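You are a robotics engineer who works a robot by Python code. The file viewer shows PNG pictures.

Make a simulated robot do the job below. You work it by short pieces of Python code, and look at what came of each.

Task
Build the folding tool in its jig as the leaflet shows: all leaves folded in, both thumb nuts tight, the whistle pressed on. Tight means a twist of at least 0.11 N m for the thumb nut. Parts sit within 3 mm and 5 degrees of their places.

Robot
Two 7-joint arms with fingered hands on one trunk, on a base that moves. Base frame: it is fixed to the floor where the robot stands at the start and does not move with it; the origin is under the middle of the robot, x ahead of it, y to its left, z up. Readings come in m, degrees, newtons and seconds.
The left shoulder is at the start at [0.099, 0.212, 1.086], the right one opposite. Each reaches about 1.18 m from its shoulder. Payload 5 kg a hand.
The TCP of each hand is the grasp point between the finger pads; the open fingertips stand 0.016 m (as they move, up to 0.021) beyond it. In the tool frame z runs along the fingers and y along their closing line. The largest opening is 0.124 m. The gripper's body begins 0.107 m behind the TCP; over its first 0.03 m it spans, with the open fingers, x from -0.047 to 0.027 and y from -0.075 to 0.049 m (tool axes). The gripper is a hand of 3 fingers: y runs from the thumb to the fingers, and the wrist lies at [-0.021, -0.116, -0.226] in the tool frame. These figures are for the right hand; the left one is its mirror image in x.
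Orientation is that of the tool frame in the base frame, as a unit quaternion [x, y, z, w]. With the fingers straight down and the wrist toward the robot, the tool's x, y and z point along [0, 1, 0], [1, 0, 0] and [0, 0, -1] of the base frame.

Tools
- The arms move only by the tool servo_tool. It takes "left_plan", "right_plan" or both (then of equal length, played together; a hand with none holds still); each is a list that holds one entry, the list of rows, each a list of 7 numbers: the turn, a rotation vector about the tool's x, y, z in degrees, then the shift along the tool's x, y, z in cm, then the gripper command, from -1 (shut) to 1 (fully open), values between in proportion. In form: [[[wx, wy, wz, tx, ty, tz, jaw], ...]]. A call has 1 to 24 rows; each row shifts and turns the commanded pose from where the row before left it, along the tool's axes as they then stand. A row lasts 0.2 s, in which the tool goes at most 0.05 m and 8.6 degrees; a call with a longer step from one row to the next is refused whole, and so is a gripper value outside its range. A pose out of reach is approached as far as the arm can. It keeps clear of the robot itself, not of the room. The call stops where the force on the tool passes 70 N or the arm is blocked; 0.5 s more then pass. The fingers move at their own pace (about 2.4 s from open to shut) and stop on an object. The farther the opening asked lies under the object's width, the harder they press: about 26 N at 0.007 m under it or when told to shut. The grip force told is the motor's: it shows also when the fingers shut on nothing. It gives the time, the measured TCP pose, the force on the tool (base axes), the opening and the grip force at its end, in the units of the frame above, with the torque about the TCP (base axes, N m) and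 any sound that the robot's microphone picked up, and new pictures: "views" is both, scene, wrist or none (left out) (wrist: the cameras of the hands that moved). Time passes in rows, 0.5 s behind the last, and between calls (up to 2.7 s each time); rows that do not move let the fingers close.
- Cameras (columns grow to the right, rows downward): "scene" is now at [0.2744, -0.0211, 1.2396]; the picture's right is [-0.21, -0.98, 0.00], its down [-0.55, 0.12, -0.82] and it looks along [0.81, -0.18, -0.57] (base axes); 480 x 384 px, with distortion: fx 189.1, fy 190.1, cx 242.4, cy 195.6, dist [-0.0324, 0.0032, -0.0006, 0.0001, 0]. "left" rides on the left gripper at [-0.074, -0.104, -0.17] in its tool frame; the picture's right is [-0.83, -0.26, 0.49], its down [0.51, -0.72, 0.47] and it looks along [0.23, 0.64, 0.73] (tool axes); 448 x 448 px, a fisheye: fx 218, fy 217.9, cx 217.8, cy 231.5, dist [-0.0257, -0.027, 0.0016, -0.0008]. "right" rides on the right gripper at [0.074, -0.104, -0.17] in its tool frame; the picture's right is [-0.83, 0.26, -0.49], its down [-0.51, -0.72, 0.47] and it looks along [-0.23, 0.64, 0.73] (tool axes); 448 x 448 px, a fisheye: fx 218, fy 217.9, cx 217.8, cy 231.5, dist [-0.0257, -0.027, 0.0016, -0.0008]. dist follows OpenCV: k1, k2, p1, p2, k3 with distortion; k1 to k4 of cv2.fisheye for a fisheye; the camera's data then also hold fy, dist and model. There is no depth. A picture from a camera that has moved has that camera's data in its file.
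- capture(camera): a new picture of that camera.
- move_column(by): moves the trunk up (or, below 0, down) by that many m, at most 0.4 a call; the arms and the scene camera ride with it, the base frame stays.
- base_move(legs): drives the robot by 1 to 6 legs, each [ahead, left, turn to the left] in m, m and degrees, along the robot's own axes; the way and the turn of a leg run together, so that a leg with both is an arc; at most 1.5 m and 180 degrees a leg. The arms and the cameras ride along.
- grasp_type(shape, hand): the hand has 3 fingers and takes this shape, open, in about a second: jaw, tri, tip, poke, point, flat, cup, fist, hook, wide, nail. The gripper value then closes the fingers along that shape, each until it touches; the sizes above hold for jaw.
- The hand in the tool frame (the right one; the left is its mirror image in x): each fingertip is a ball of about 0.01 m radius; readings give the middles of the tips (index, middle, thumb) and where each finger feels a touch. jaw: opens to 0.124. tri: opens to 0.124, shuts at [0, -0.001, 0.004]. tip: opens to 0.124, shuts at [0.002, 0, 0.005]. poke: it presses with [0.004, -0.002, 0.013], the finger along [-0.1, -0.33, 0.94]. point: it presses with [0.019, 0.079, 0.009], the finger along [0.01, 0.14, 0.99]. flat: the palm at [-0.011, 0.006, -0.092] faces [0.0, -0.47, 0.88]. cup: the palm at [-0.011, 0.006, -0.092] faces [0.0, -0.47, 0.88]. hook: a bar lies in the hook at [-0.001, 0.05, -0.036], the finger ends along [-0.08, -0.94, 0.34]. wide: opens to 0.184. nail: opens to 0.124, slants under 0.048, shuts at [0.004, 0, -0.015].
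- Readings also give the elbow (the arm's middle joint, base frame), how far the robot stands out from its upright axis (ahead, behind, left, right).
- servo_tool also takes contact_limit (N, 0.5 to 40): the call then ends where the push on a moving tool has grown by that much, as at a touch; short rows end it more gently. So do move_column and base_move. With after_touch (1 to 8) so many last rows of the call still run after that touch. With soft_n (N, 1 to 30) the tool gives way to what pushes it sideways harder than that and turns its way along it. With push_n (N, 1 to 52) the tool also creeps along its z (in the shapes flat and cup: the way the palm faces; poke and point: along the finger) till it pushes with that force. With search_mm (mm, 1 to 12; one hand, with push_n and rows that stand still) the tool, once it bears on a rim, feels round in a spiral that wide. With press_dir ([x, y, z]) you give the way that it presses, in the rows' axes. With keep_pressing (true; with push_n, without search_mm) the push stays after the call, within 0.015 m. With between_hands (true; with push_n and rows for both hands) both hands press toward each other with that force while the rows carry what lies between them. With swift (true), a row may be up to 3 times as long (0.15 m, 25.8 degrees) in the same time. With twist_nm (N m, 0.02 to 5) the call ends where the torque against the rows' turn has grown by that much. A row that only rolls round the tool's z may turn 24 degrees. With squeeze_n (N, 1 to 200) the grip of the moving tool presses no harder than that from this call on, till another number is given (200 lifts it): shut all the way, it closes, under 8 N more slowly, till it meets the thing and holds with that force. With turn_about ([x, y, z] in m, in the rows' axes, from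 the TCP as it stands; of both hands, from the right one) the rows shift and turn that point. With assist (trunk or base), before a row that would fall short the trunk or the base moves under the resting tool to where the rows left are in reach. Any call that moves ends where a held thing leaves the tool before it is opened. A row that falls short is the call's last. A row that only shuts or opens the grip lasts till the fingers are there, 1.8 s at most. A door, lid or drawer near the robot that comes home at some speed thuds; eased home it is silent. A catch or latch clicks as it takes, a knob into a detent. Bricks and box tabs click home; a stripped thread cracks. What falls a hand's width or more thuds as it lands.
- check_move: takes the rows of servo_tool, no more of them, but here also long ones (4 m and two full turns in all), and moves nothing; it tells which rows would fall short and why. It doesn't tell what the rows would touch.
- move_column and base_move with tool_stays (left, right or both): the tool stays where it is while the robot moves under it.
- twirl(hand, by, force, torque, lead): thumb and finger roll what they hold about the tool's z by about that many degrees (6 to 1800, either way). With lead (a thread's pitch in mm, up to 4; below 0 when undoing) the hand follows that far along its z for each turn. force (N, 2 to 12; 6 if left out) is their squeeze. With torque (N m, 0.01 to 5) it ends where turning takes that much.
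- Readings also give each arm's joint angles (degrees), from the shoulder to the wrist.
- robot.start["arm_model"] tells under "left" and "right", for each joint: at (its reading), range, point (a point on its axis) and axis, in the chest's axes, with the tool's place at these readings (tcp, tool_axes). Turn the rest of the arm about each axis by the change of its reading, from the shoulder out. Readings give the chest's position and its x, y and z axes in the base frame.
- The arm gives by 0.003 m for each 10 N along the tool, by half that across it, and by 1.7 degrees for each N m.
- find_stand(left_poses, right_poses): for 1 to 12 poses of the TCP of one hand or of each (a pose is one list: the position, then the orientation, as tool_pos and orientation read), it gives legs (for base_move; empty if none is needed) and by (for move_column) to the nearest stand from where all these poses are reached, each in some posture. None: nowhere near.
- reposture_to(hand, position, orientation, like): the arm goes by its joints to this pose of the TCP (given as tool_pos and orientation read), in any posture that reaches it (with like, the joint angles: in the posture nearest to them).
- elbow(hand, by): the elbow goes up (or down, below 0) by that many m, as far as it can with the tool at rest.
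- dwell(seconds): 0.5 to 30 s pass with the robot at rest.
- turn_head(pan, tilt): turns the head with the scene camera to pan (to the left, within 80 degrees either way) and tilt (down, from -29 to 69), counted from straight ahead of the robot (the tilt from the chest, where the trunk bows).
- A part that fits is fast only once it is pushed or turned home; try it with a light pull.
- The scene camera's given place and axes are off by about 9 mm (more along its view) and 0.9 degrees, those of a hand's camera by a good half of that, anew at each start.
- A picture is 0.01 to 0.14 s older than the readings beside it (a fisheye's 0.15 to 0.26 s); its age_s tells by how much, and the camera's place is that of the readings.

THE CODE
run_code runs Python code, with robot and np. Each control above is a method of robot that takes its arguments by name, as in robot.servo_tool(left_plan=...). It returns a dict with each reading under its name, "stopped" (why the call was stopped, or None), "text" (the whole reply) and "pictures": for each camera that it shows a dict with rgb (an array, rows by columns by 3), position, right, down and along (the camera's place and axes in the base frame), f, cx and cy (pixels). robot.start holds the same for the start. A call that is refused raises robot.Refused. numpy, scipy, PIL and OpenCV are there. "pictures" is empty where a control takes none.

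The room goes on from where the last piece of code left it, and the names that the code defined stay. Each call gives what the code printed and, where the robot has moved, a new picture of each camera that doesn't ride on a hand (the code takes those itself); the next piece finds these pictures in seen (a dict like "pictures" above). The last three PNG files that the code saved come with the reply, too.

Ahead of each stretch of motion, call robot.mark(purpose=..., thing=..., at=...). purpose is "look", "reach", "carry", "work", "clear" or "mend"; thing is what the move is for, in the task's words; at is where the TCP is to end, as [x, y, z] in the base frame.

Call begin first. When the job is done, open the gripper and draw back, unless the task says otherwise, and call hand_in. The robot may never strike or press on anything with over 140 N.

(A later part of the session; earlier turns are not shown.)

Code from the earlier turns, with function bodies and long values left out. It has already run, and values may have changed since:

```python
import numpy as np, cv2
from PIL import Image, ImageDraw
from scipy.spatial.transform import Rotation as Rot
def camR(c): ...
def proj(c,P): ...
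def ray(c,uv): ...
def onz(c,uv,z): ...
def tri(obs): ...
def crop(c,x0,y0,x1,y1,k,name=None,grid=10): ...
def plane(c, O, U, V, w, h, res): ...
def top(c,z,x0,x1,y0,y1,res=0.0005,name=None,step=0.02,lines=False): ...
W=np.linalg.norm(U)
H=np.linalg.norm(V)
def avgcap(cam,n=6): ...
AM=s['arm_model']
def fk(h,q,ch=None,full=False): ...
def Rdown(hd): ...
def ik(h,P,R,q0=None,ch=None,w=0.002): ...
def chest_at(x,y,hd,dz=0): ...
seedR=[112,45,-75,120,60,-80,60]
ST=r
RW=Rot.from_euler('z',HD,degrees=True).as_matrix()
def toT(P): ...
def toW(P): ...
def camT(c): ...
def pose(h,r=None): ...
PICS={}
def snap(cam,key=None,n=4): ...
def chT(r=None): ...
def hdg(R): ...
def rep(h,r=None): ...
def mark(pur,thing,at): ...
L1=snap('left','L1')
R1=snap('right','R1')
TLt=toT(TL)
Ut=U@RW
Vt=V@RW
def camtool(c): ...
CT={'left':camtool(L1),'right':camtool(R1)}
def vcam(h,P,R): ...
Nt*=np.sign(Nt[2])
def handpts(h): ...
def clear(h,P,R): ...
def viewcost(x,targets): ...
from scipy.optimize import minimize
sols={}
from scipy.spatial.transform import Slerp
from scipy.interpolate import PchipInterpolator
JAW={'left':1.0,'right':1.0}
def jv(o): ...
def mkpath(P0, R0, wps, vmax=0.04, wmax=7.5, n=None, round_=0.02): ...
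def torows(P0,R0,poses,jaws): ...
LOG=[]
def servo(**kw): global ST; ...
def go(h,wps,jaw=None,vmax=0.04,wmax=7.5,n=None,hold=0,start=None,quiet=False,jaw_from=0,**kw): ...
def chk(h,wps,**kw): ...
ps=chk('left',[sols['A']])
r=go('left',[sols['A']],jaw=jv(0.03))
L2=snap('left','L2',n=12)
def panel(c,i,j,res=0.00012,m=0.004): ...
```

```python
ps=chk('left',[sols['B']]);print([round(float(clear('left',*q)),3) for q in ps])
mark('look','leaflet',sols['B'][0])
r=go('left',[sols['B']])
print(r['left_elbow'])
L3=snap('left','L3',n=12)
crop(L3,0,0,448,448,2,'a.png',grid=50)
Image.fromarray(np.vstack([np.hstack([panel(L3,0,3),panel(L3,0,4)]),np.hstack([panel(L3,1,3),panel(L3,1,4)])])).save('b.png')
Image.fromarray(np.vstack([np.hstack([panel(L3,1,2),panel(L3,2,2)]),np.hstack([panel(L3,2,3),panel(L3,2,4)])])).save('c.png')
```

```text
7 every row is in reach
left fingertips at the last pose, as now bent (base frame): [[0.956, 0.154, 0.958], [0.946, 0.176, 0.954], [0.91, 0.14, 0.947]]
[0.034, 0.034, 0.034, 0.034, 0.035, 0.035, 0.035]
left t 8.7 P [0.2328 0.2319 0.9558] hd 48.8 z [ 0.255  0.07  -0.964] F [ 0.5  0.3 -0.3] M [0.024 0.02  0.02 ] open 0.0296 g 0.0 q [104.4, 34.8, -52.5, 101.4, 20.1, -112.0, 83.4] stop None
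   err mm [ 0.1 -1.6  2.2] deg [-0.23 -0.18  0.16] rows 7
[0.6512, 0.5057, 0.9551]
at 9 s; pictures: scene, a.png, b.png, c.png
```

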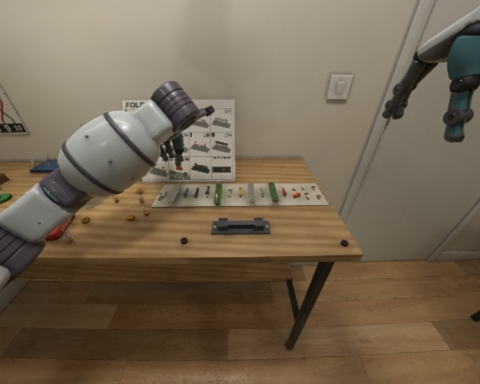

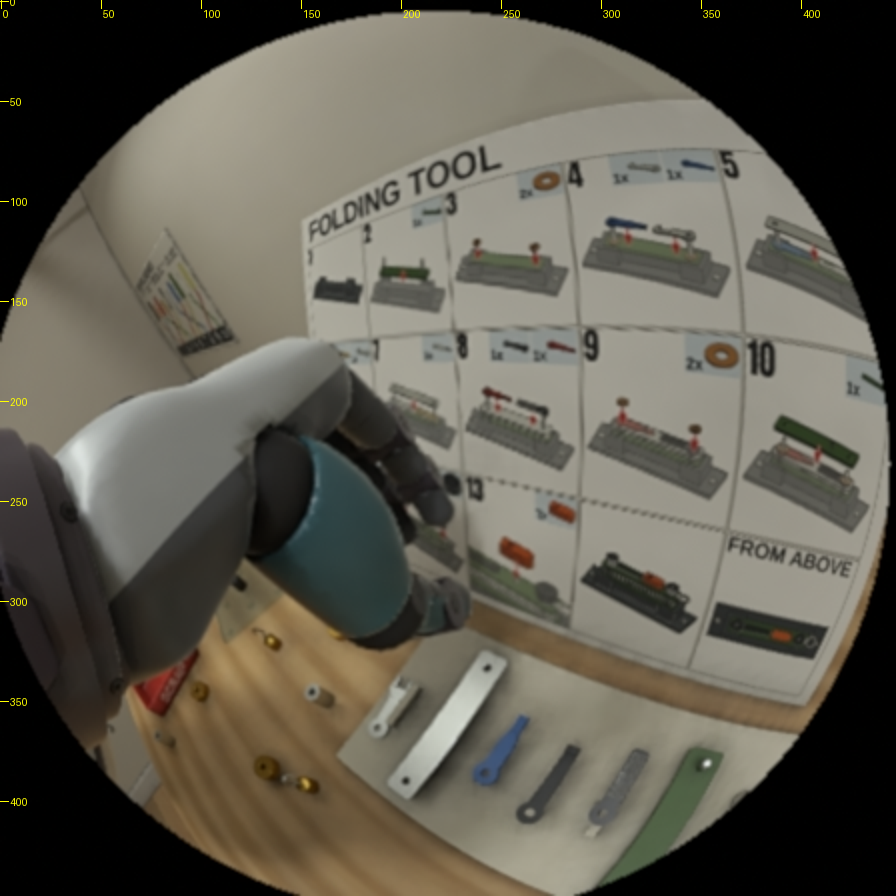

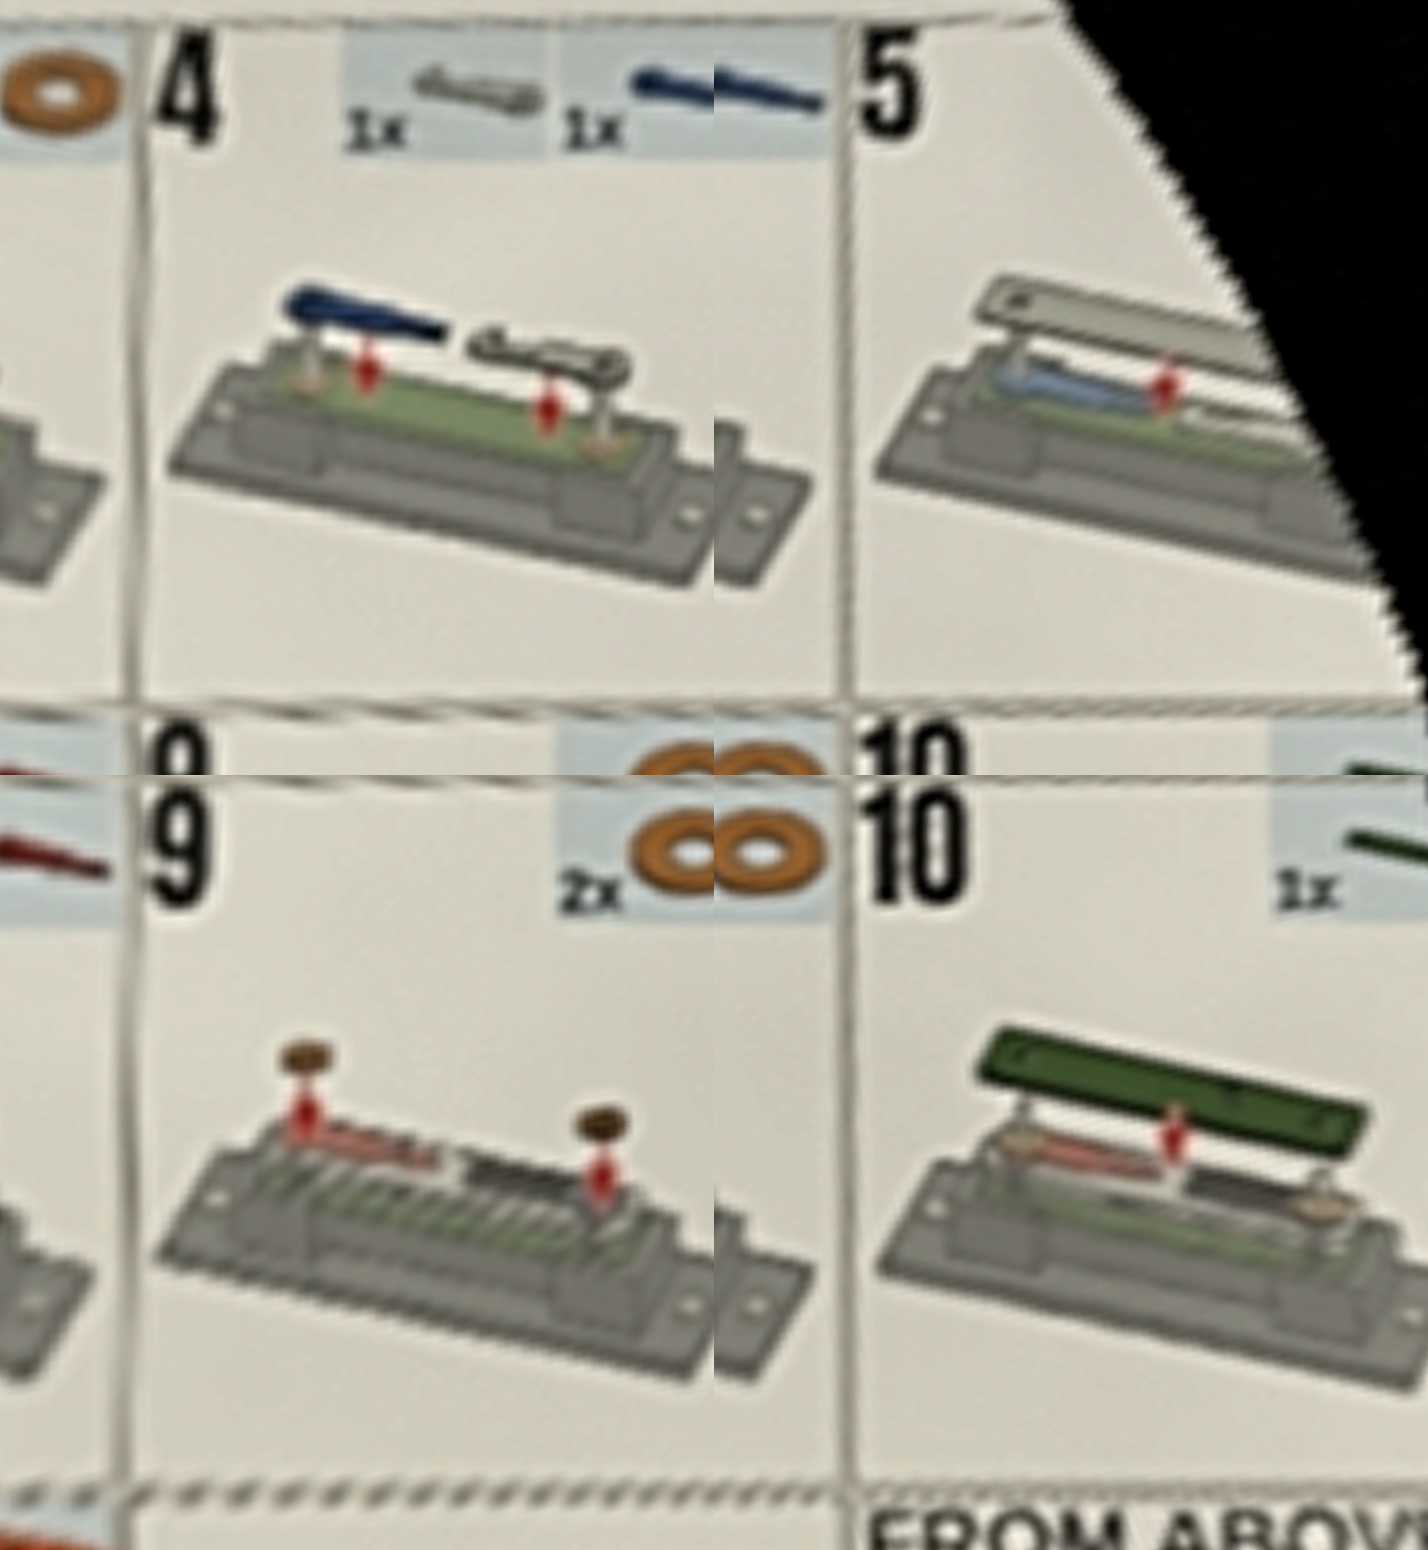

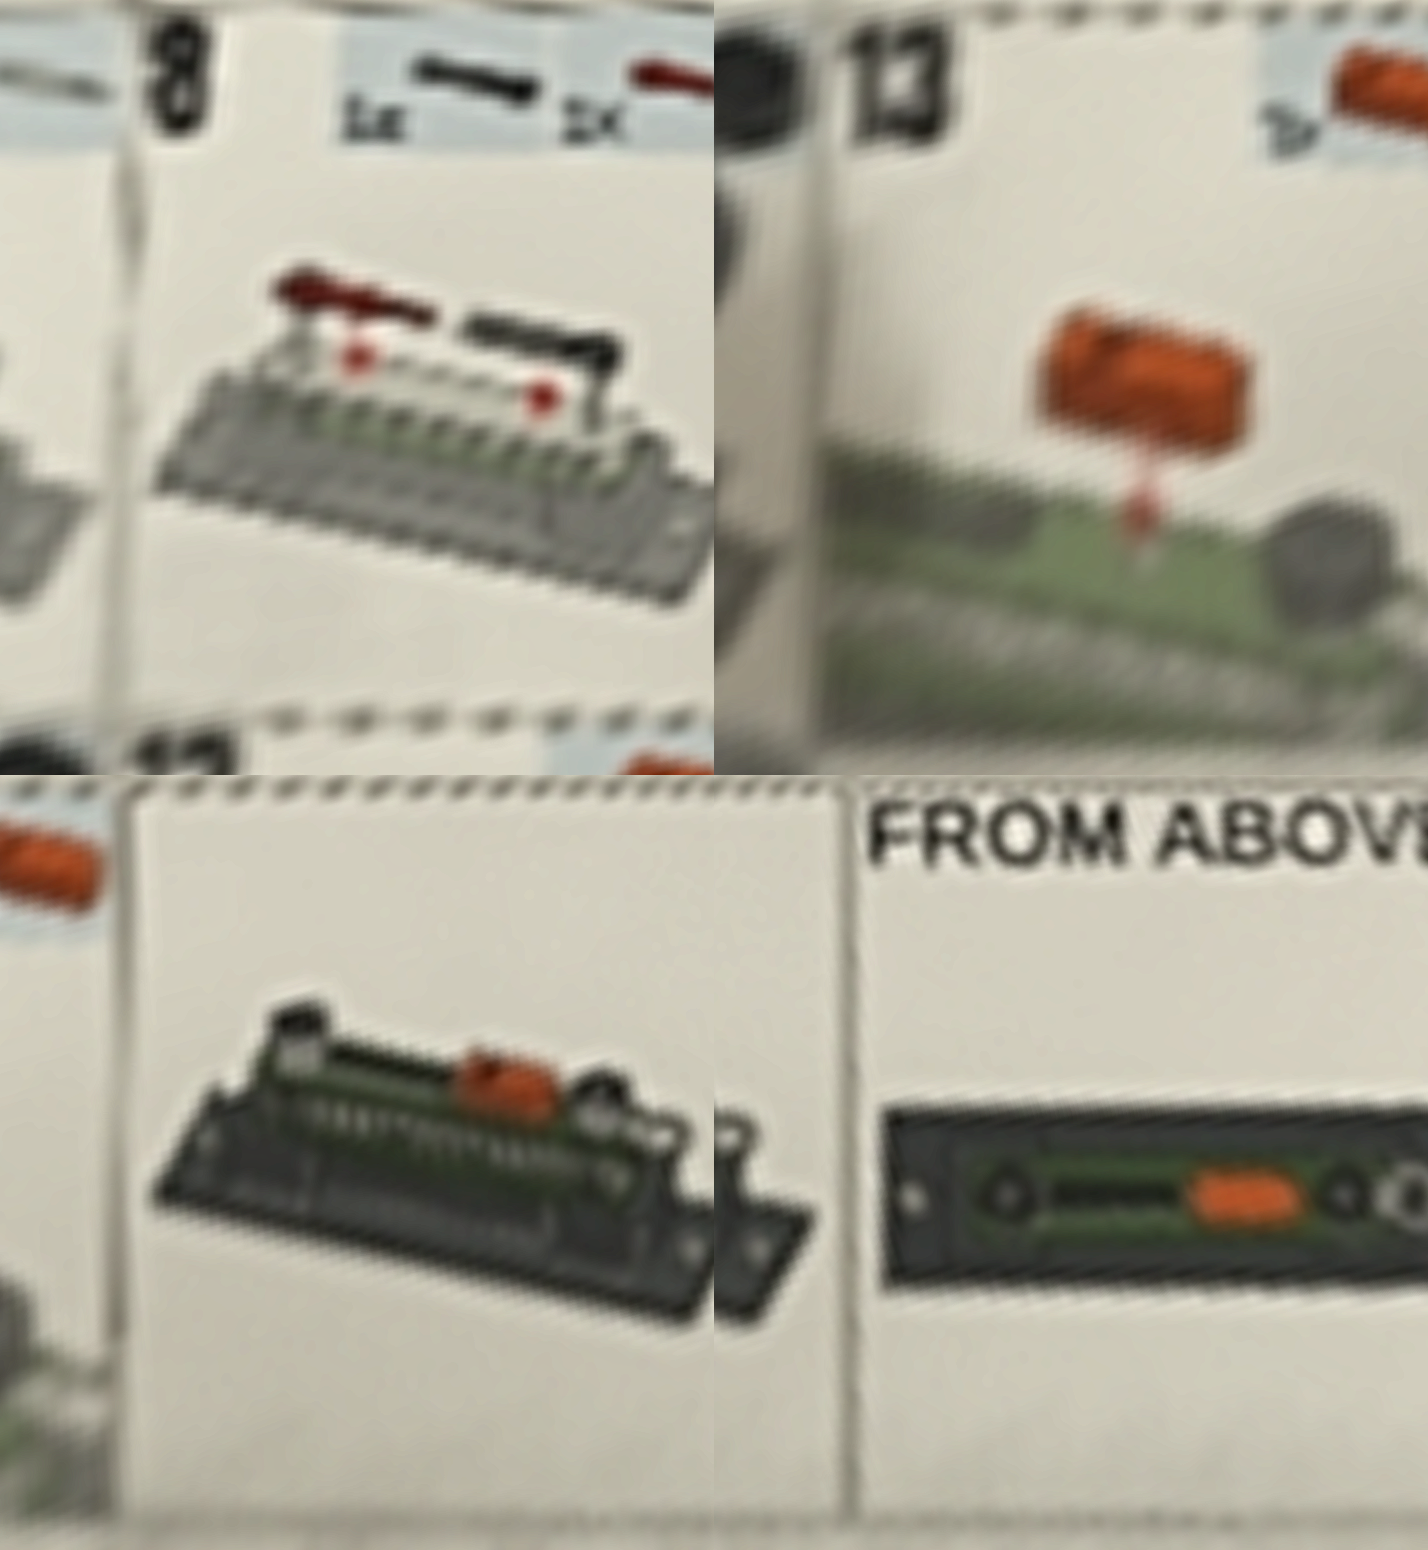

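```python
for k,c in PICS.items():
    if c['cam']!='scene':
        t,Rc=camtool(c);print(k,t,np.degrees(Rot.from_matrix(Rc@CT[c['cam']][1].T).as_rotvec()).round(3))
for k,h in (('L3','left'),):
    P,R=fk(h,ST[h+'_joint angles'],chT());print(P-pose(h)[0],np.degrees(Rot.from_matrix(R@pose(h)[1].T).as_rotvec()))
crop(L3,160,310,400,448,6,'a.png')
top(L3,0.862,0.07,0.25,0.03,0.33,0.0002,'b.png',step=0.01)
top(L1,0.862,-0.06,0.25,-0.32,0.33,0.0004,'c.png',step=0.02)
```

```text
L1 [-0.0748 -0.1046 -0.1729] [0. 0. 0.]
R1 [ 0.0741 -0.103  -0.1699] [0. 0. 0.]
L0 [-0.0735 -0.104  -0.1713] [-0.111  0.059 -0.078]
R0 [ 0.0738 -0.1025 -0.1698] [ 0.191 -0.202 -0.084]
L2 [-0.0747 -0.1057 -0.1715] [-0.031  0.097  0.127]
L3 [-0.0736 -0.1032 -0.1718] [-0.183  0.101  0.11 ]
[ 0.0003 -0.0013 -0.0011] [ 0.0025  0.0172 -0.0507]
at 9 s; pictures: a.png, b.png, c.png
```

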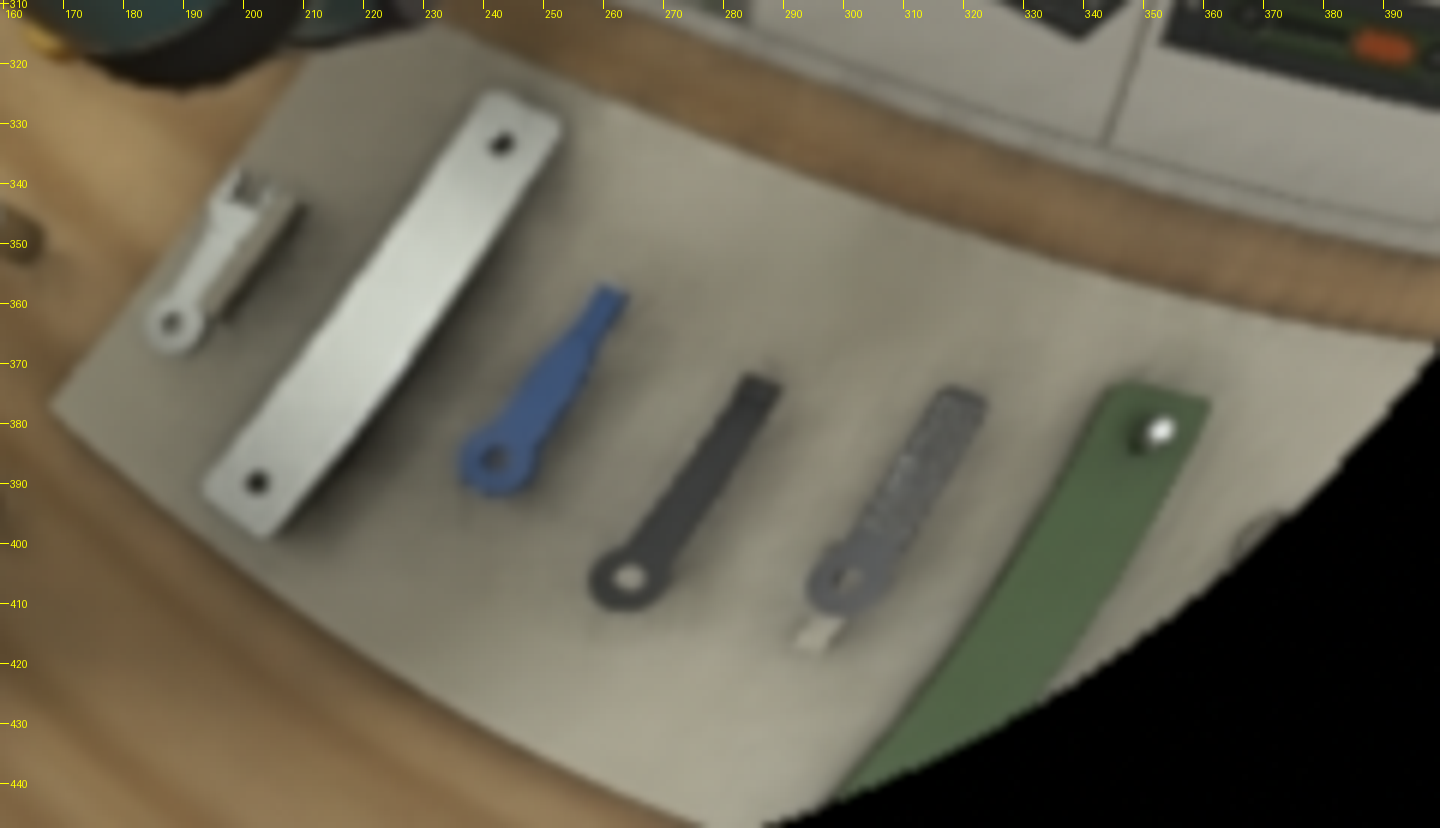

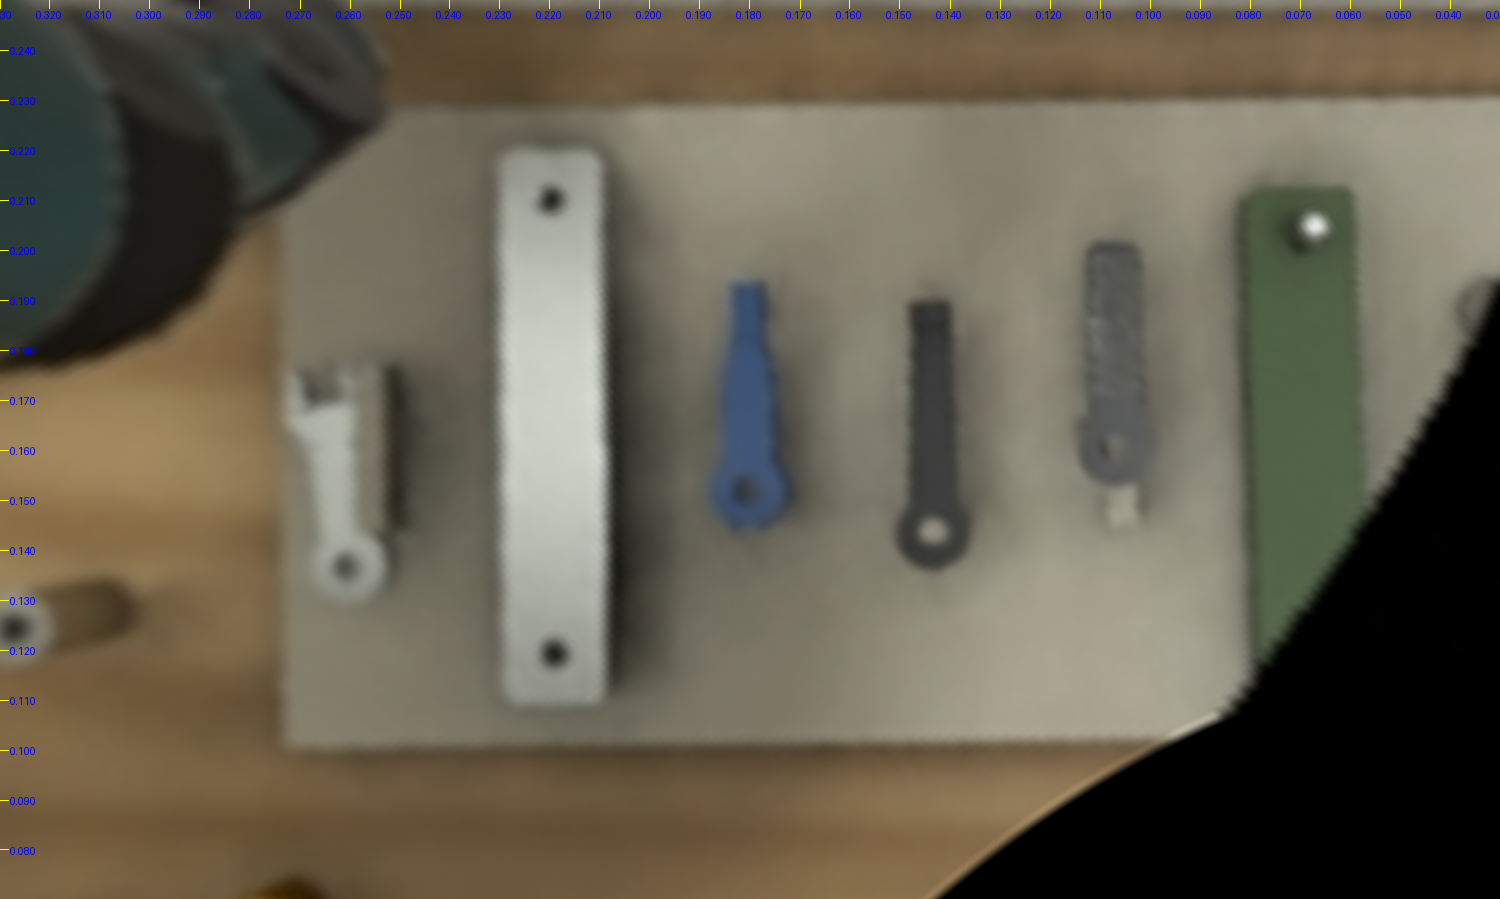

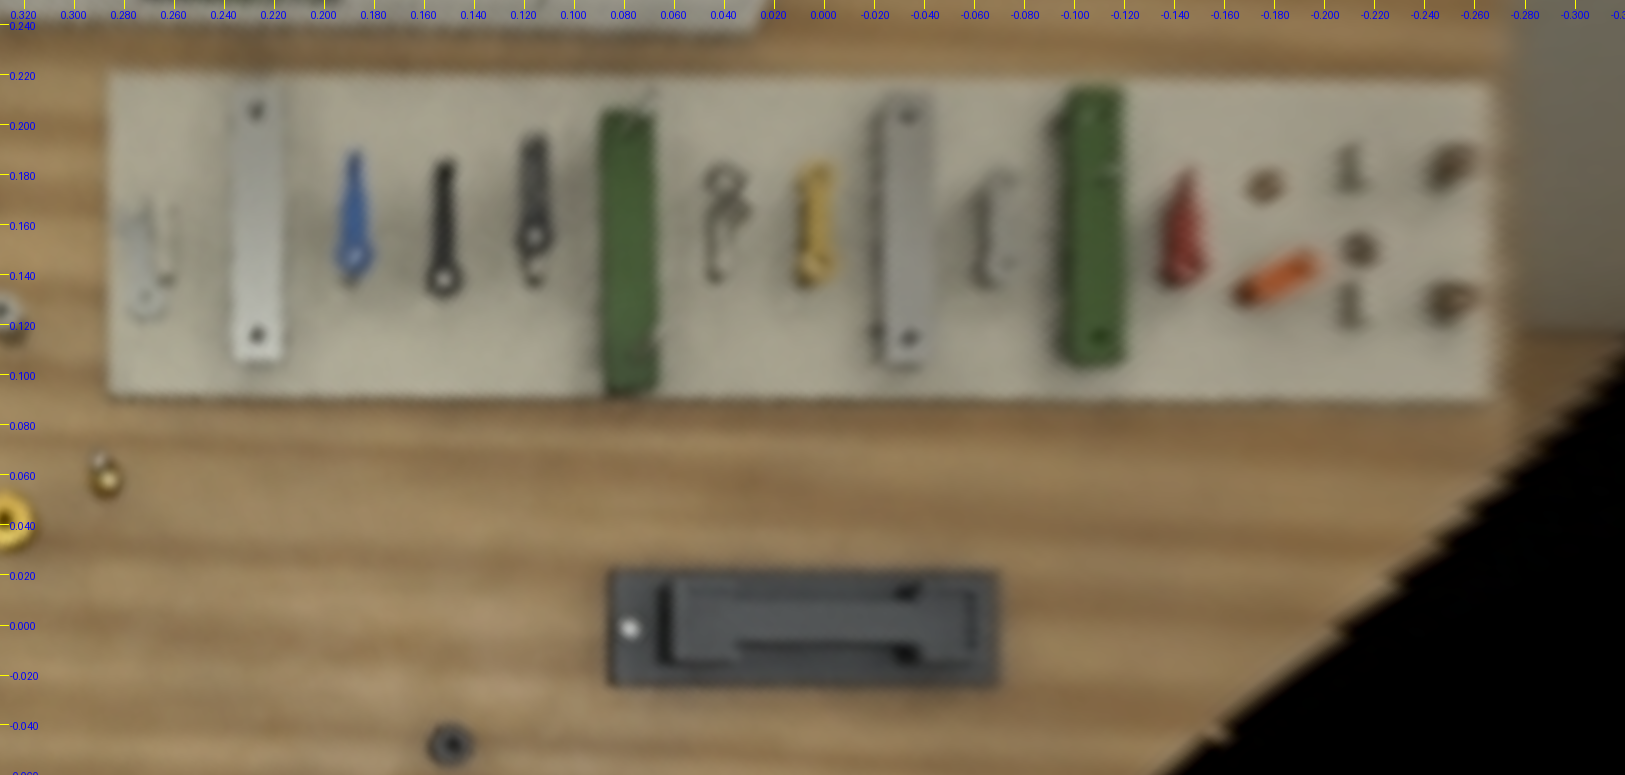

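```python
CT={'left':(np.array([-0.074,-0.104,-0.1718]),CT['left'][1]),'right':(np.array([0.074,-0.103,-0.17]),CT['right'][1])}
c0=chT();CHU=(c0[0]+[0,0,0.15],c0[1])
def armsph(h,P,R,q=None,ch=None):
    ch=ch or CHU
    S=[(P+R@a,b) for a,b in handpts(h)]
    if q is None: q=ik(h,P,R,q0=seedR,ch=ch)[0]
    pts=fk(h,q,ch,True)[2];e,w=pts[3],pts[5]
    for t in np.linspace(0.15,1,5): S.append((w+(e-w)*t,0.065))
    return np.array([a for a,b in S]),np.array([b for a,b in S])
workR=[((0,0.035,0.885),0),((0,-0.04,0.885),0),((0,0.05,0.91),0),((0.08,0.1,0.93),45),((0.16,0.19,0.865),90),((0.16,0.19,0.93),90),((0.16,0.07,0.865),90),((0.16,-0.25,0.865),90)]
for P,hd in workR+[((0.16,0.265,0.86),90),((-0.05,-0.26,0.86),0)]: 
    q,e,mg=ik('right',np.array(P),Rdown(hd),q0=seedR,ch=CHU);print(P,hd,q.round(),round(e,4),round(mg),fk('right',q,CHU,True)[2][3])
SW=[armsph('right',np.array(P),Rdown(hd)) for P,hd in workR];SWp=np.vstack([a for a,b in SW]);SWr=np.concatenate([b for a,b in SW])
def obscost(q,h,SWp,SWr,tg,verbose=False,cl=0.05):
    P,R=fk(h,q,CHU);A,r=armsph(h,P,R,q)
    d=(np.linalg.norm(A[:,None]-SWp[None],axis=2)-r[:,None]-SWr[None]).min()
    tb=(A[:,2]-r-0.85).min()
    c=vcam(h,P,R);cost=0;info=[]
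    for X in tg:
        uv=proj(c,X);v=c['position']-X;dist=np.linalg.norm(v);el=np.degrees(np.arcsin(v[2]/dist));az=np.degrees(np.arctan2(v[0],abs(v[1])))
        u=uv[0] if h=='left' else 436-uv[0]
        rr=np.hypot(*(uv-[218,231]));cost+=max(0,rr-170)**2*0.002+max(0,min(275-u,uv[1]-120))**2*0.002
        cost+=(dist/0.22)**2+((el-30)/25)**2*0.3+(az/25)**2*0.3;info.append((uv.round(),round(dist,3),round(el),round(az)))
    lo,hi=np.array(AM[h]['range']).T;mg=np.minimum(q-lo,hi-q)
    cost+=np.sum(np.maximum(0,20-mg)**2)*0.01+max(0,cl-d)**2*1e4+max(0,0.03-tb)**2*1e4+0.3*Rot.from_matrix(R@Rdown(-60 if h=='left' else 60).T).magnitude()**2
    if verbose: print(P,'hd',hdg(R),'z',R[:,2],q.round(),'clr',round(d,3),round(tb,3),info,c['position'],cost)
    return cost
tg=[np.array([0,0.05,0.895]),np.array([0,-0.04,0.895])]
res=[]
for hd in(-40,-90,-130):
    q0=ik('left',np.array([-0.03,0.22,0.92]),Rdown(hd),q0=seedR,ch=CHU)[0]
    r_=minimize(obscost,q0,args=('left',SWp,SWr,tg),method='Powell',options=dict(maxiter=30));res.append(r_.x);obscost(r_.x,'left',SWp,SWr,tg,True)
```

```text
(0, 0.035, 0.885) 0 [119.  31. -99. 123.  41. -86.  98.] 0.0 21 [-0.1215 -0.4245  1.1758]
(0, -0.04, 0.885) 0 [115.  41. -95. 127.  38. -85.  91.] 0.0 17 [-0.1709 -0.4985  1.1566]
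(0, 0.05, 0.91) 0 [ 123.   28. -100.  123.   44.  -87.   99.] 0.0 21 [-0.1113 -0.4092  1.203 ]
(0.08, 0.1, 0.93) 45 [108.  29. -78. 107.  56. -66.  33.] 0.0 37 [-0.1313 -0.4128  1.1059]
(0.16, 0.19, 0.865) 90 [105.  11. -74.  70.  89. -64. -39.] 0.0 34 [-0.0985 -0.2689  1.0751]
(0.16, 0.19, 0.93) 90 [110.  12. -73.  72.  92. -67. -36.] 0.0 35 [-0.088  -0.2747  1.1113]
(0.16, 0.07, 0.865) 90 [103.  23. -71.  78.  92. -67. -44.] 0.0 46 [-0.1248 -0.3652  1.0672]
(0.16, -0.25, 0.865) 90 [100.  47. -65.  78. 105. -75. -67.] 0.0 40 [-0.2264 -0.539   1.0935]
(0.16, 0.265, 0.86) 90 [107.   3. -77.  62.  90. -61. -39.] 0.0 26 [-0.0907 -0.2004  1.0878]
(-0.05, -0.26, 0.86) 0 [ 88.  72. -72. 136.  35. -70.  70.] 0.0 8 [-0.398  -0.6558  1.132 ]
[-0.0055  0.2341  0.9074] hd -0.7542834482007342 z [-0.1192 -0.4154 -0.9018] [ 88.  74. -63. 125.  64. -52.  63.] clr 0.049 0.029 [(array([350., 228.]), np.float64(0.296), 45, -24), (array([386., 212.]), np.float64(0.36), 36, -17)] [-0.0852  0.2396  1.1059] 5.484473726031975
[-0.0037  0.2249  0.9078] hd -42.94490193255362 z [ 0.1415 -0.191  -0.9714] [ 95.  76. -74. 125.  70. -32.  10.] clr 0.048 0.029 [(array([282., 174.]), np.float64(0.313), 30, -34), (array([300., 143.]), np.float64(0.383), 24, -26)] [-0.153   0.273   1.0534] 6.069187753024713
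[ 0.0786 -0.0055  1.2727] hd -127.70344962294148 z [ 0.5966 -0.3421 -0.726 ] [142.  44. -82. 105. 122. -59. -84.] clr 0.048 0.395 [(array([393., 201.]), np.float64(0.482), 75, 0), (array([359., 198.]), np.float64(0.512), 65, 0)] [0.0002 0.1731 1.3608] 12.559794228096747
at 9 s; pictures: none, as the robot has not moved
```

```python
def obscost(q,h,SWp,SWr,tg,verbose=False,cl=0.045,wr=0.05):
    P,R=fk(h,q,CHU);A,r=armsph(h,P,R,q)
    d=(np.linalg.norm(A[:,None]-SWp[None],axis=2)-r[:,None]-SWr[None]).min()
    tb=(np.hypot(np.maximum(A[:,2]-0.87,0),np.maximum(-0.09-A[:,0],0))-r).min()
    c=vcam(h,P,R);cost=0;info=[]
    for X in tg:
        uv=proj(c,X);v=c['position']-X;dist=np.linalg.norm(v);el=np.degrees(np.arcsin(v[2]/dist));az=np.degrees(np.arctan2(v[0],abs(v[1])))
        u=uv[0] if h=='left' else 436-uv[0]
        rr=np.hypot(*(uv-[218,231]));cost+=max(0,rr-175)**2*0.002+max(0,min(275-u,uv[1]-120))**2*0.002
        cost+=(dist/0.22)**2+((el-38)/25)**2*0.3+(az/25)**2*0.3;info.append((uv.round(),round(float(dist),3),round(el),round(az)))
    lo,hi=np.array(AM[h]['range']).T;mg=np.minimum(q-lo,hi-q)
    cost+=np.sum(np.maximum(0,20-mg)**2)*0.01+max(0,cl-d)**2*1e4+max(0,0.02-tb)**2*1e4+wr*Rot.from_matrix(R@Rdown(-60 if h=='left' else 60).T).magnitude()**2
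    if verbose: print(P,'hd',round(hdg(R)),'z',R[:,2],q.round(),'clr',round(d,3),round(tb,3),info,c['position'],cost)
    return cost
def R_from(v1,v2,t1,t2): return Rot.align_vectors([v1,v2],[t1,t2])[0].as_matrix()
res=[]
for v,f,cp in(([0,-0.9,-0.42],[-0.8,-0.48,-0.3],[0,0.23,0.99]),([0,-0.8,-0.6],[-0.6,-0.3,-0.7],[0,0.22,1.03]),([0,-0.8,-0.6],[0.6,-0.3,-0.7],[-0.04,0.25,1.03])):
    R=R_from(v,f,[-0.6,0.5,0.6],[0.35,0.49,0.8]);P=np.array(cp)-R@CT['left'][0]
    q0=ik('left',P,R,q0=seedR,ch=CHU)[0]
    r_=minimize(obscost,q0,args=('left',SWp,SWr,tg),method='BFGS',options=dict(maxiter=300,eps=1e-3));
    r_=minimize(obscost,r_.x,args=('left',SWp,SWr,tg),method='Nelder-Mead',options=dict(maxiter=2000,adaptive=True));res.append(r_.x);obscost(r_.x,'left',SWp,SWr,tg,True)
```

```text
[-0.1825  0.056   0.9151] hd 168 z [-0.2693 -0.9629  0.0189] [ 92.  66. -80. 126. 121. -57. 121.] clr 0.043 0.018 [(array([386., 169.]), 0.181, 33, -16), (array([393., 218.]), 0.259, 22, -10)] [-0.0413  0.1965  0.9934] 2.870817561193207
[-0.1698  0.1604  0.9752] hd -89 z [-0.9099 -0.3552  0.2145] [104.  59. -89. 104. 145. -88.  44.] clr 0.044 0.019 [(array([211.,  63.]), 0.239, 44, 5), (array([259.,  58.]), 0.31, 33, 4)] [0.0162 0.2203 1.0625] 3.4551476947799458
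[-0.0416  0.2114  0.9173] hd 11 z [-0.5345 -0.3344 -0.7762] [116.  64. -87. 118.  87. -76.  72.] clr 0.044 0.019 [(array([342., 206.]), 0.268, 60, -3), (array([391., 196.]), 0.323, 46, -2)] [-0.0076  0.1843  1.1268] 4.0239760621675895
at 9 s; pictures: none, as the robot has not moved
```

```python
mark('clear','leaflet',pose('left')[0])
r=robot.move_column(by=0.15,tool_stays='both');ST=r
rep('left');rep('right');print(r['left_elbow'],r['right_elbow'],r['chest position'],r['chest axes'])
def Rtilt(hd,z):
    z=np.array(z,float);z/=np.linalg.norm(z);a=np.cross([0,0,-1],z);s_=np.linalg.norm(a)
    return (Rot.from_rotvec(a/s_*np.arcsin(s_)).as_matrix() if s_>1e-9 else np.eye(3))@Rdown(hd)
WL=(np.array([-0.003,0.232,0.912]),Rtilt(-5,[-0.16,-0.42,-0.89]))
q,e,mg=ik('left',*WL,q0=ST['left_joint angles'],ch=chT());obscost(q,'left',SWp,SWr,tg,True)
mid=(np.array([0.10,0.235,0.95]),Rtilt(20,[0.03,-0.2,-1]))
chk('left',[mid,WL])
```

```text
left t 11.6 P [0.2322 0.2325 0.9545] hd 48.6 z [ 0.249  0.071 -0.966] F [-0.7 -0.1 -0.1] M [ 0.013 -0.006 -0.02 ] open 0.0296 g 0.0 q [88.9, 35.4, -59.4, 96.5, 16.0, -100.7, 90.5] stop None
right t 11.6 P [-0.0313 -0.3184  1.1468] hd 0.1 z [ 0.  0. -1.] F [-0.3  0.6  0.6] M [-0.    -0.054  0.02 ] open 0.1237 g 0.0 q [14.3, 120.9, 20.0, 128.2, 84.2, -51.2, 59.0] stop None
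[0.6071, 0.5298, 1.0487] [-0.0408, -0.3773, 1.4726] [0.081, 0.237, 1.2379] [[0.8219, -0.3249, -0.4679], [0.3677, 0.93, 0.0], [0.4352, -0.172, 0.8838]]
[-0.0293  0.2317  0.8392] hd -7 z [-0.2879 -0.4208 -0.8603] [ 78.  70. -58. 120.  72. -53.  51.] clr 0.062 -0.035 [(array([353., 172.]), 0.262, 35, -21), (array([386., 162.]), 0.336, 27, -15)] [-0.0784  0.2493  1.0467] 34.55045074274252
11 every row is in reach
left fingertips at the last pose, as now bent (base frame): [[0.728, 0.217, 0.909], [0.738, 0.236, 0.899], [0.688, 0.247, 0.913]]
at 12 s; pictures: scene
```

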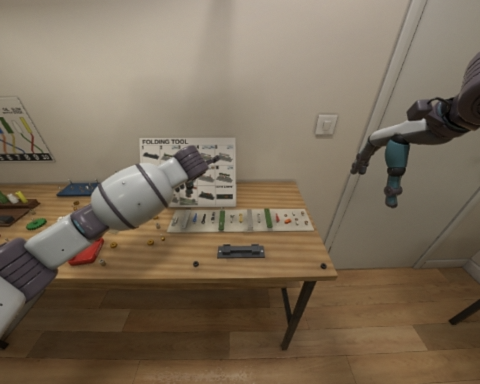

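```python
CHU=chT()
L4=snap('left','L4',n=6)
mark('look','jig',WL[0])
r=go('left',[mid])
L5=snap('left','L5',n=8)
r=go('left',[WL]);print(r['left_elbow'])
L6=snap('left','L6',n=8)
crop(L5,0,0,448,448,2,'a.png',grid=50);crop(L6,0,0,448,448,2,'b.png',grid=50)
crop(L6,310,170,430,290,9,'c.png')
for k in('L4','L5','L6'):
    t,Rc=camtool(PICS[k]);print(k,t,np.degrees(Rot.from_matrix(Rc@CT['left'][1].T).as_rotvec()).round(3))
```

```text
left t 13.5 P [0.0991 0.2347 0.9505] hd 19.9 z [ 0.031 -0.199 -0.98 ] F [-0.1  0.3  0.2] M [-0.024  0.034 -0.01 ] open 0.0296 g 0.0 q [80.2, 52.7, -50.2, 115.2, 43.4, -85.1, 73.2] stop None
   err mm [-0.9 -0.3  0.5] deg [-0.18 -0.04  0.12] rows 7
left t 15.1 P [-0.0017  0.2332  0.9126] hd -6.5 z [-0.156 -0.421 -0.894] F [-0.1 -0.   0.2] M [-0.041 -0.005 -0.01 ] open 0.0296 g 0.1 q [67.8, 67.1, -45.6, 119.7, 70.4, -57.5, 48.8] stop None
   err mm [1.3 1.2 0.6] deg [ 0.06 -0.25  0.08] rows 6
[0.477, 0.7731, 1.0881]
L4 [-0.0731 -0.1054 -0.1717] [-0.184  0.016  0.162]
L5 [-0.0751 -0.1046 -0.172 ] [-0.205  0.28   0.092]
L6 [-0.0745 -0.1055 -0.1711] [-0.221  0.171  0.127]
at 15 s; pictures: scene, a.png, b.png, c.png
```

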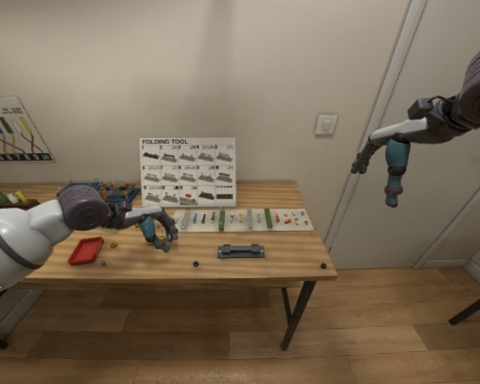

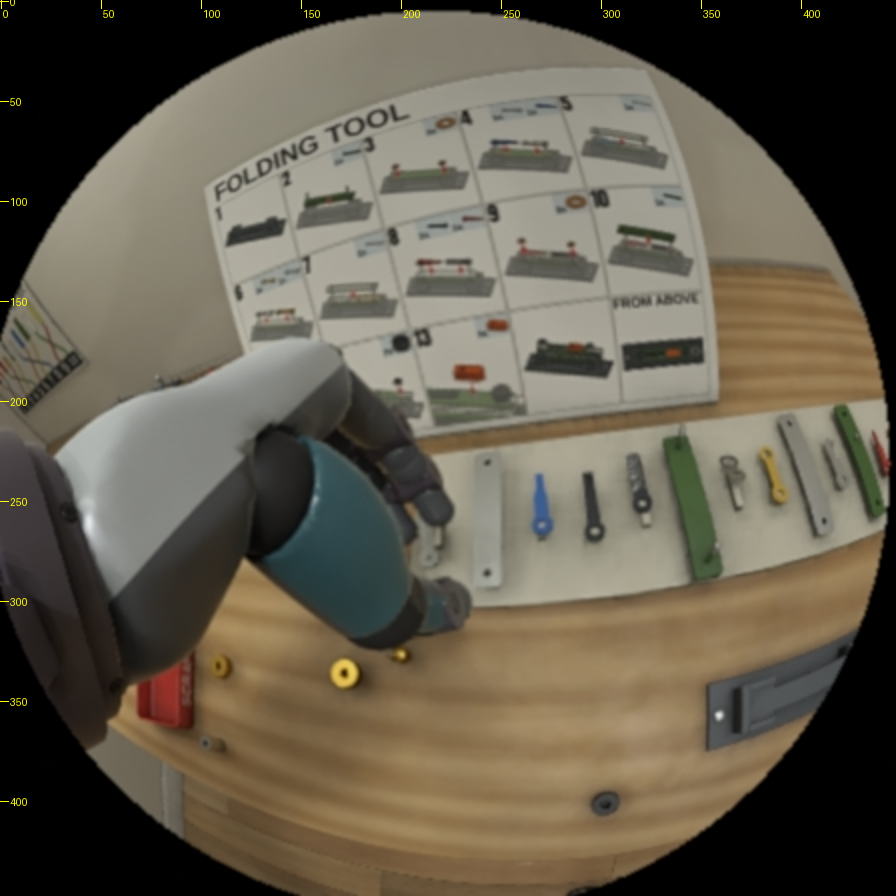

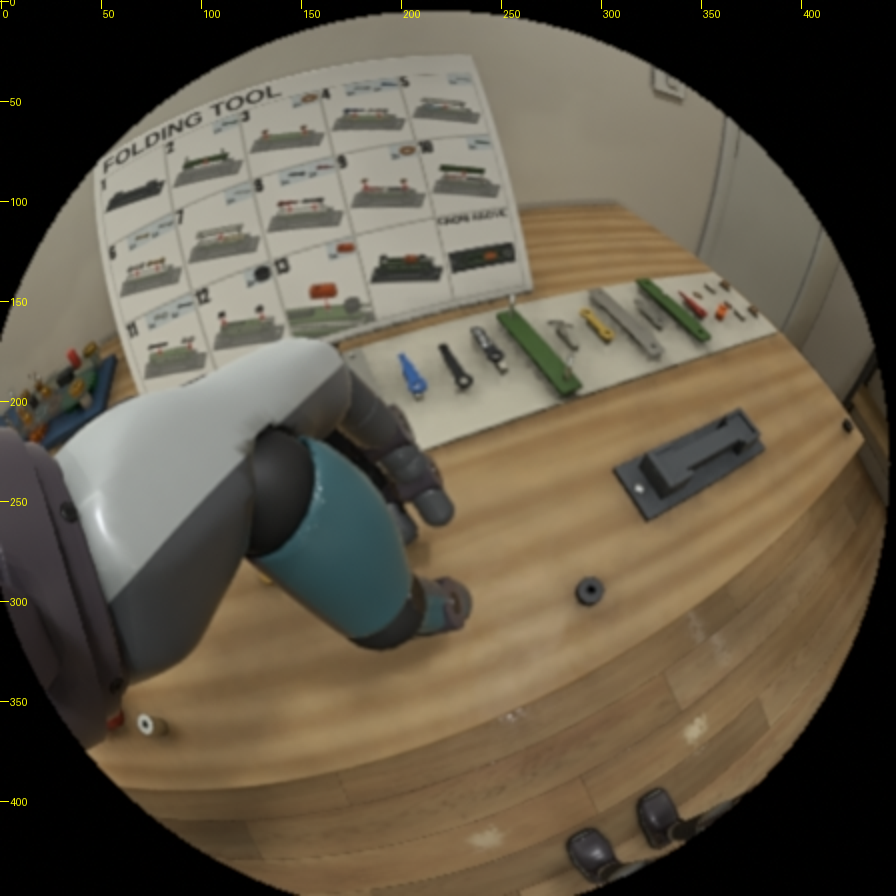

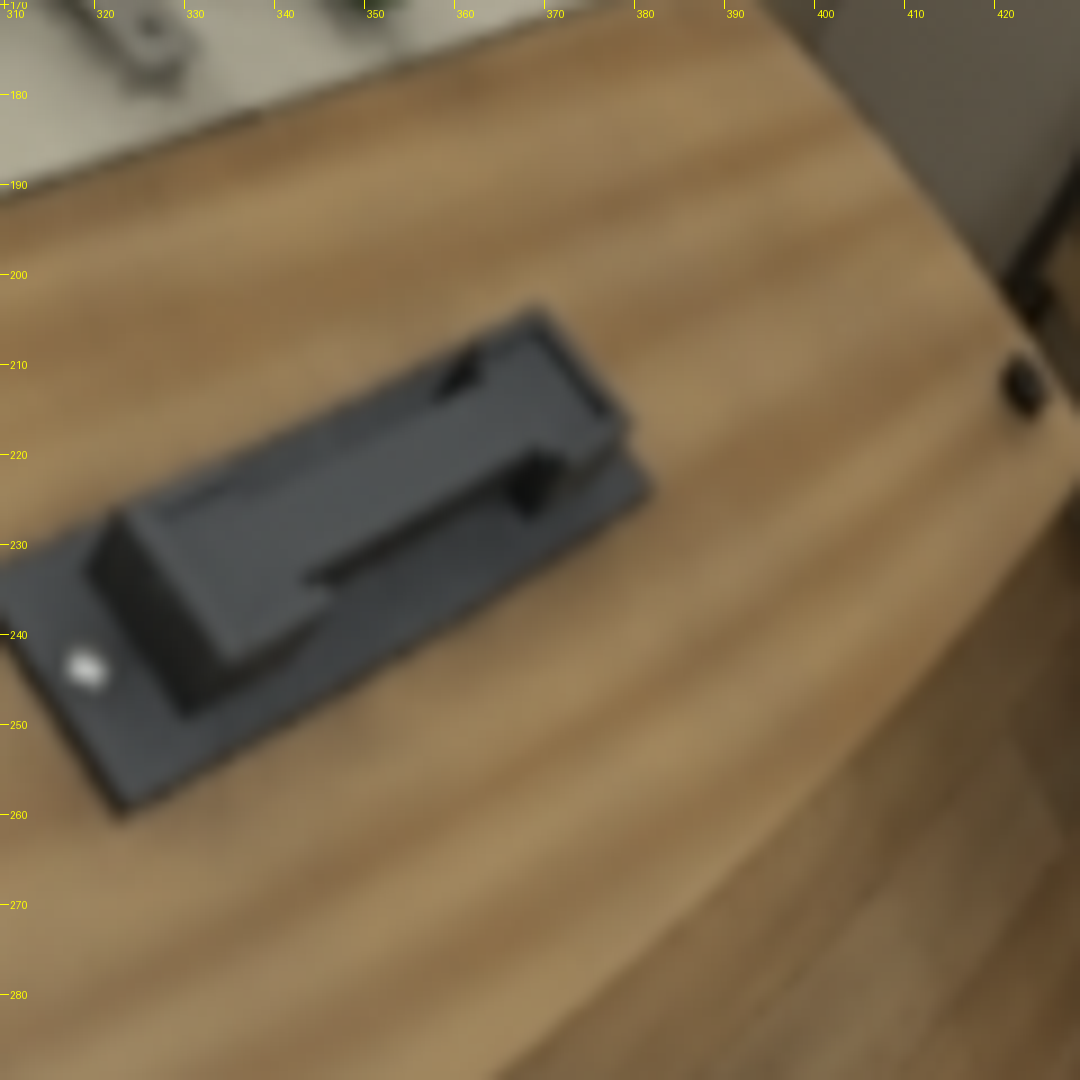

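```python
CHU=chT()
A1=(np.array([0.06,-0.14,0.96]),Rdown(35))
q1,e,mg=ik('right',*A1,q0=seedR,ch=CHU);print(q1,e,mg)
q0=np.array(ST['right_joint angles'])
for t in np.linspace(0,1,11):
    P,R,pts=fk('right',q0+(q1-q0)*t,CHU,True);print(P,R[:,2].round(2),pts[3])
```

```text
[ 98.8941  54.7069 -72.245  115.6603  65.2658 -62.7634  26.6575] 2.526387239818714e-07 28.339716327950896
[-0.0304 -0.3183  1.1487] [ 0. -0. -1.] [-0.4802 -0.6139  1.4717]
[-0.0332 -0.3788  1.1419] [ 0.03  0.03 -1.  ] [-0.5198 -0.643   1.4293]
[-0.0371 -0.4203  1.1219] [ 0.04  0.07 -1.  ] [-0.5456 -0.6652  1.3783]
[-0.0374 -0.4404  1.0923] [ 0.04  0.12 -0.99] [-0.5558 -0.6801  1.3227]
[-0.0313 -0.4386  1.0582] [ 0.03  0.16 -0.99] [-0.5497 -0.6874  1.2671]
[-0.0187 -0.4163  1.025 ] [ 0.01  0.2  -0.98] [-0.5281 -0.6871  1.2159]
[-0.0014 -0.3764  0.9969] [-0.01  0.22 -0.98] [-0.4927 -0.6793  1.1733]
[ 0.0176 -0.3235  0.9765] [-0.03  0.21 -0.98] [-0.4464 -0.6642  1.1426]
[ 0.0353 -0.2626  0.9645] [-0.04  0.17 -0.98] [-0.393  -0.6424  1.1263]
[ 0.0496 -0.1996  0.9596] [-0.03  0.1  -0.99] [-0.3366 -0.6143  1.1258]
[ 0.06 -0.14  0.96] [ 0. -0. -1.] [-0.2814 -0.5807  1.1413]
at 15 s; pictures: none, as the robot has not moved
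```

```python
def quatW(R): return [float(x) for x in Rot.from_matrix(RW@R).as_quat()]
mark('reach','green scale with the two pins',[0.155,0.07,0.868])
r=robot.reposture_to(hand='right',position=[float(x) for x in toW(A1[0])],orientation=quatW(A1[1]),like=[float(x) for x in q1]);ST=r
rep('right');rep('left');print(r['right_elbow'])
R2=snap('right','R2',n=8)
crop(R2,0,0,448,448,2,'a.png',grid=50)
```

```text
right t 20.5 P [ 0.0596 -0.1398  0.9601] hd 34.7 z [ 0.  0. -1.] F [-0.4  0.1  1. ] M [ 0.006  0.013 -0.03 ] open 0.1237 g 0.1 q [96.5, 54.2, -69.5, 115.6, 64.5, -64.0, 26.3] stop None
left t 20.5 P [-0.0022  0.233   0.9128] hd -6.6 z [-0.16  -0.42  -0.893] F [-0.6 -0.4 -0.8] M [0.019 0.007 0.01 ] open 0.0296 g 0.1 q [67.8, 67.1, -45.7, 119.6, 70.6, -57.7, 48.7] stop None
[0.154, -0.4158, 1.131]
at 21 s; pictures: scene, a.png
```

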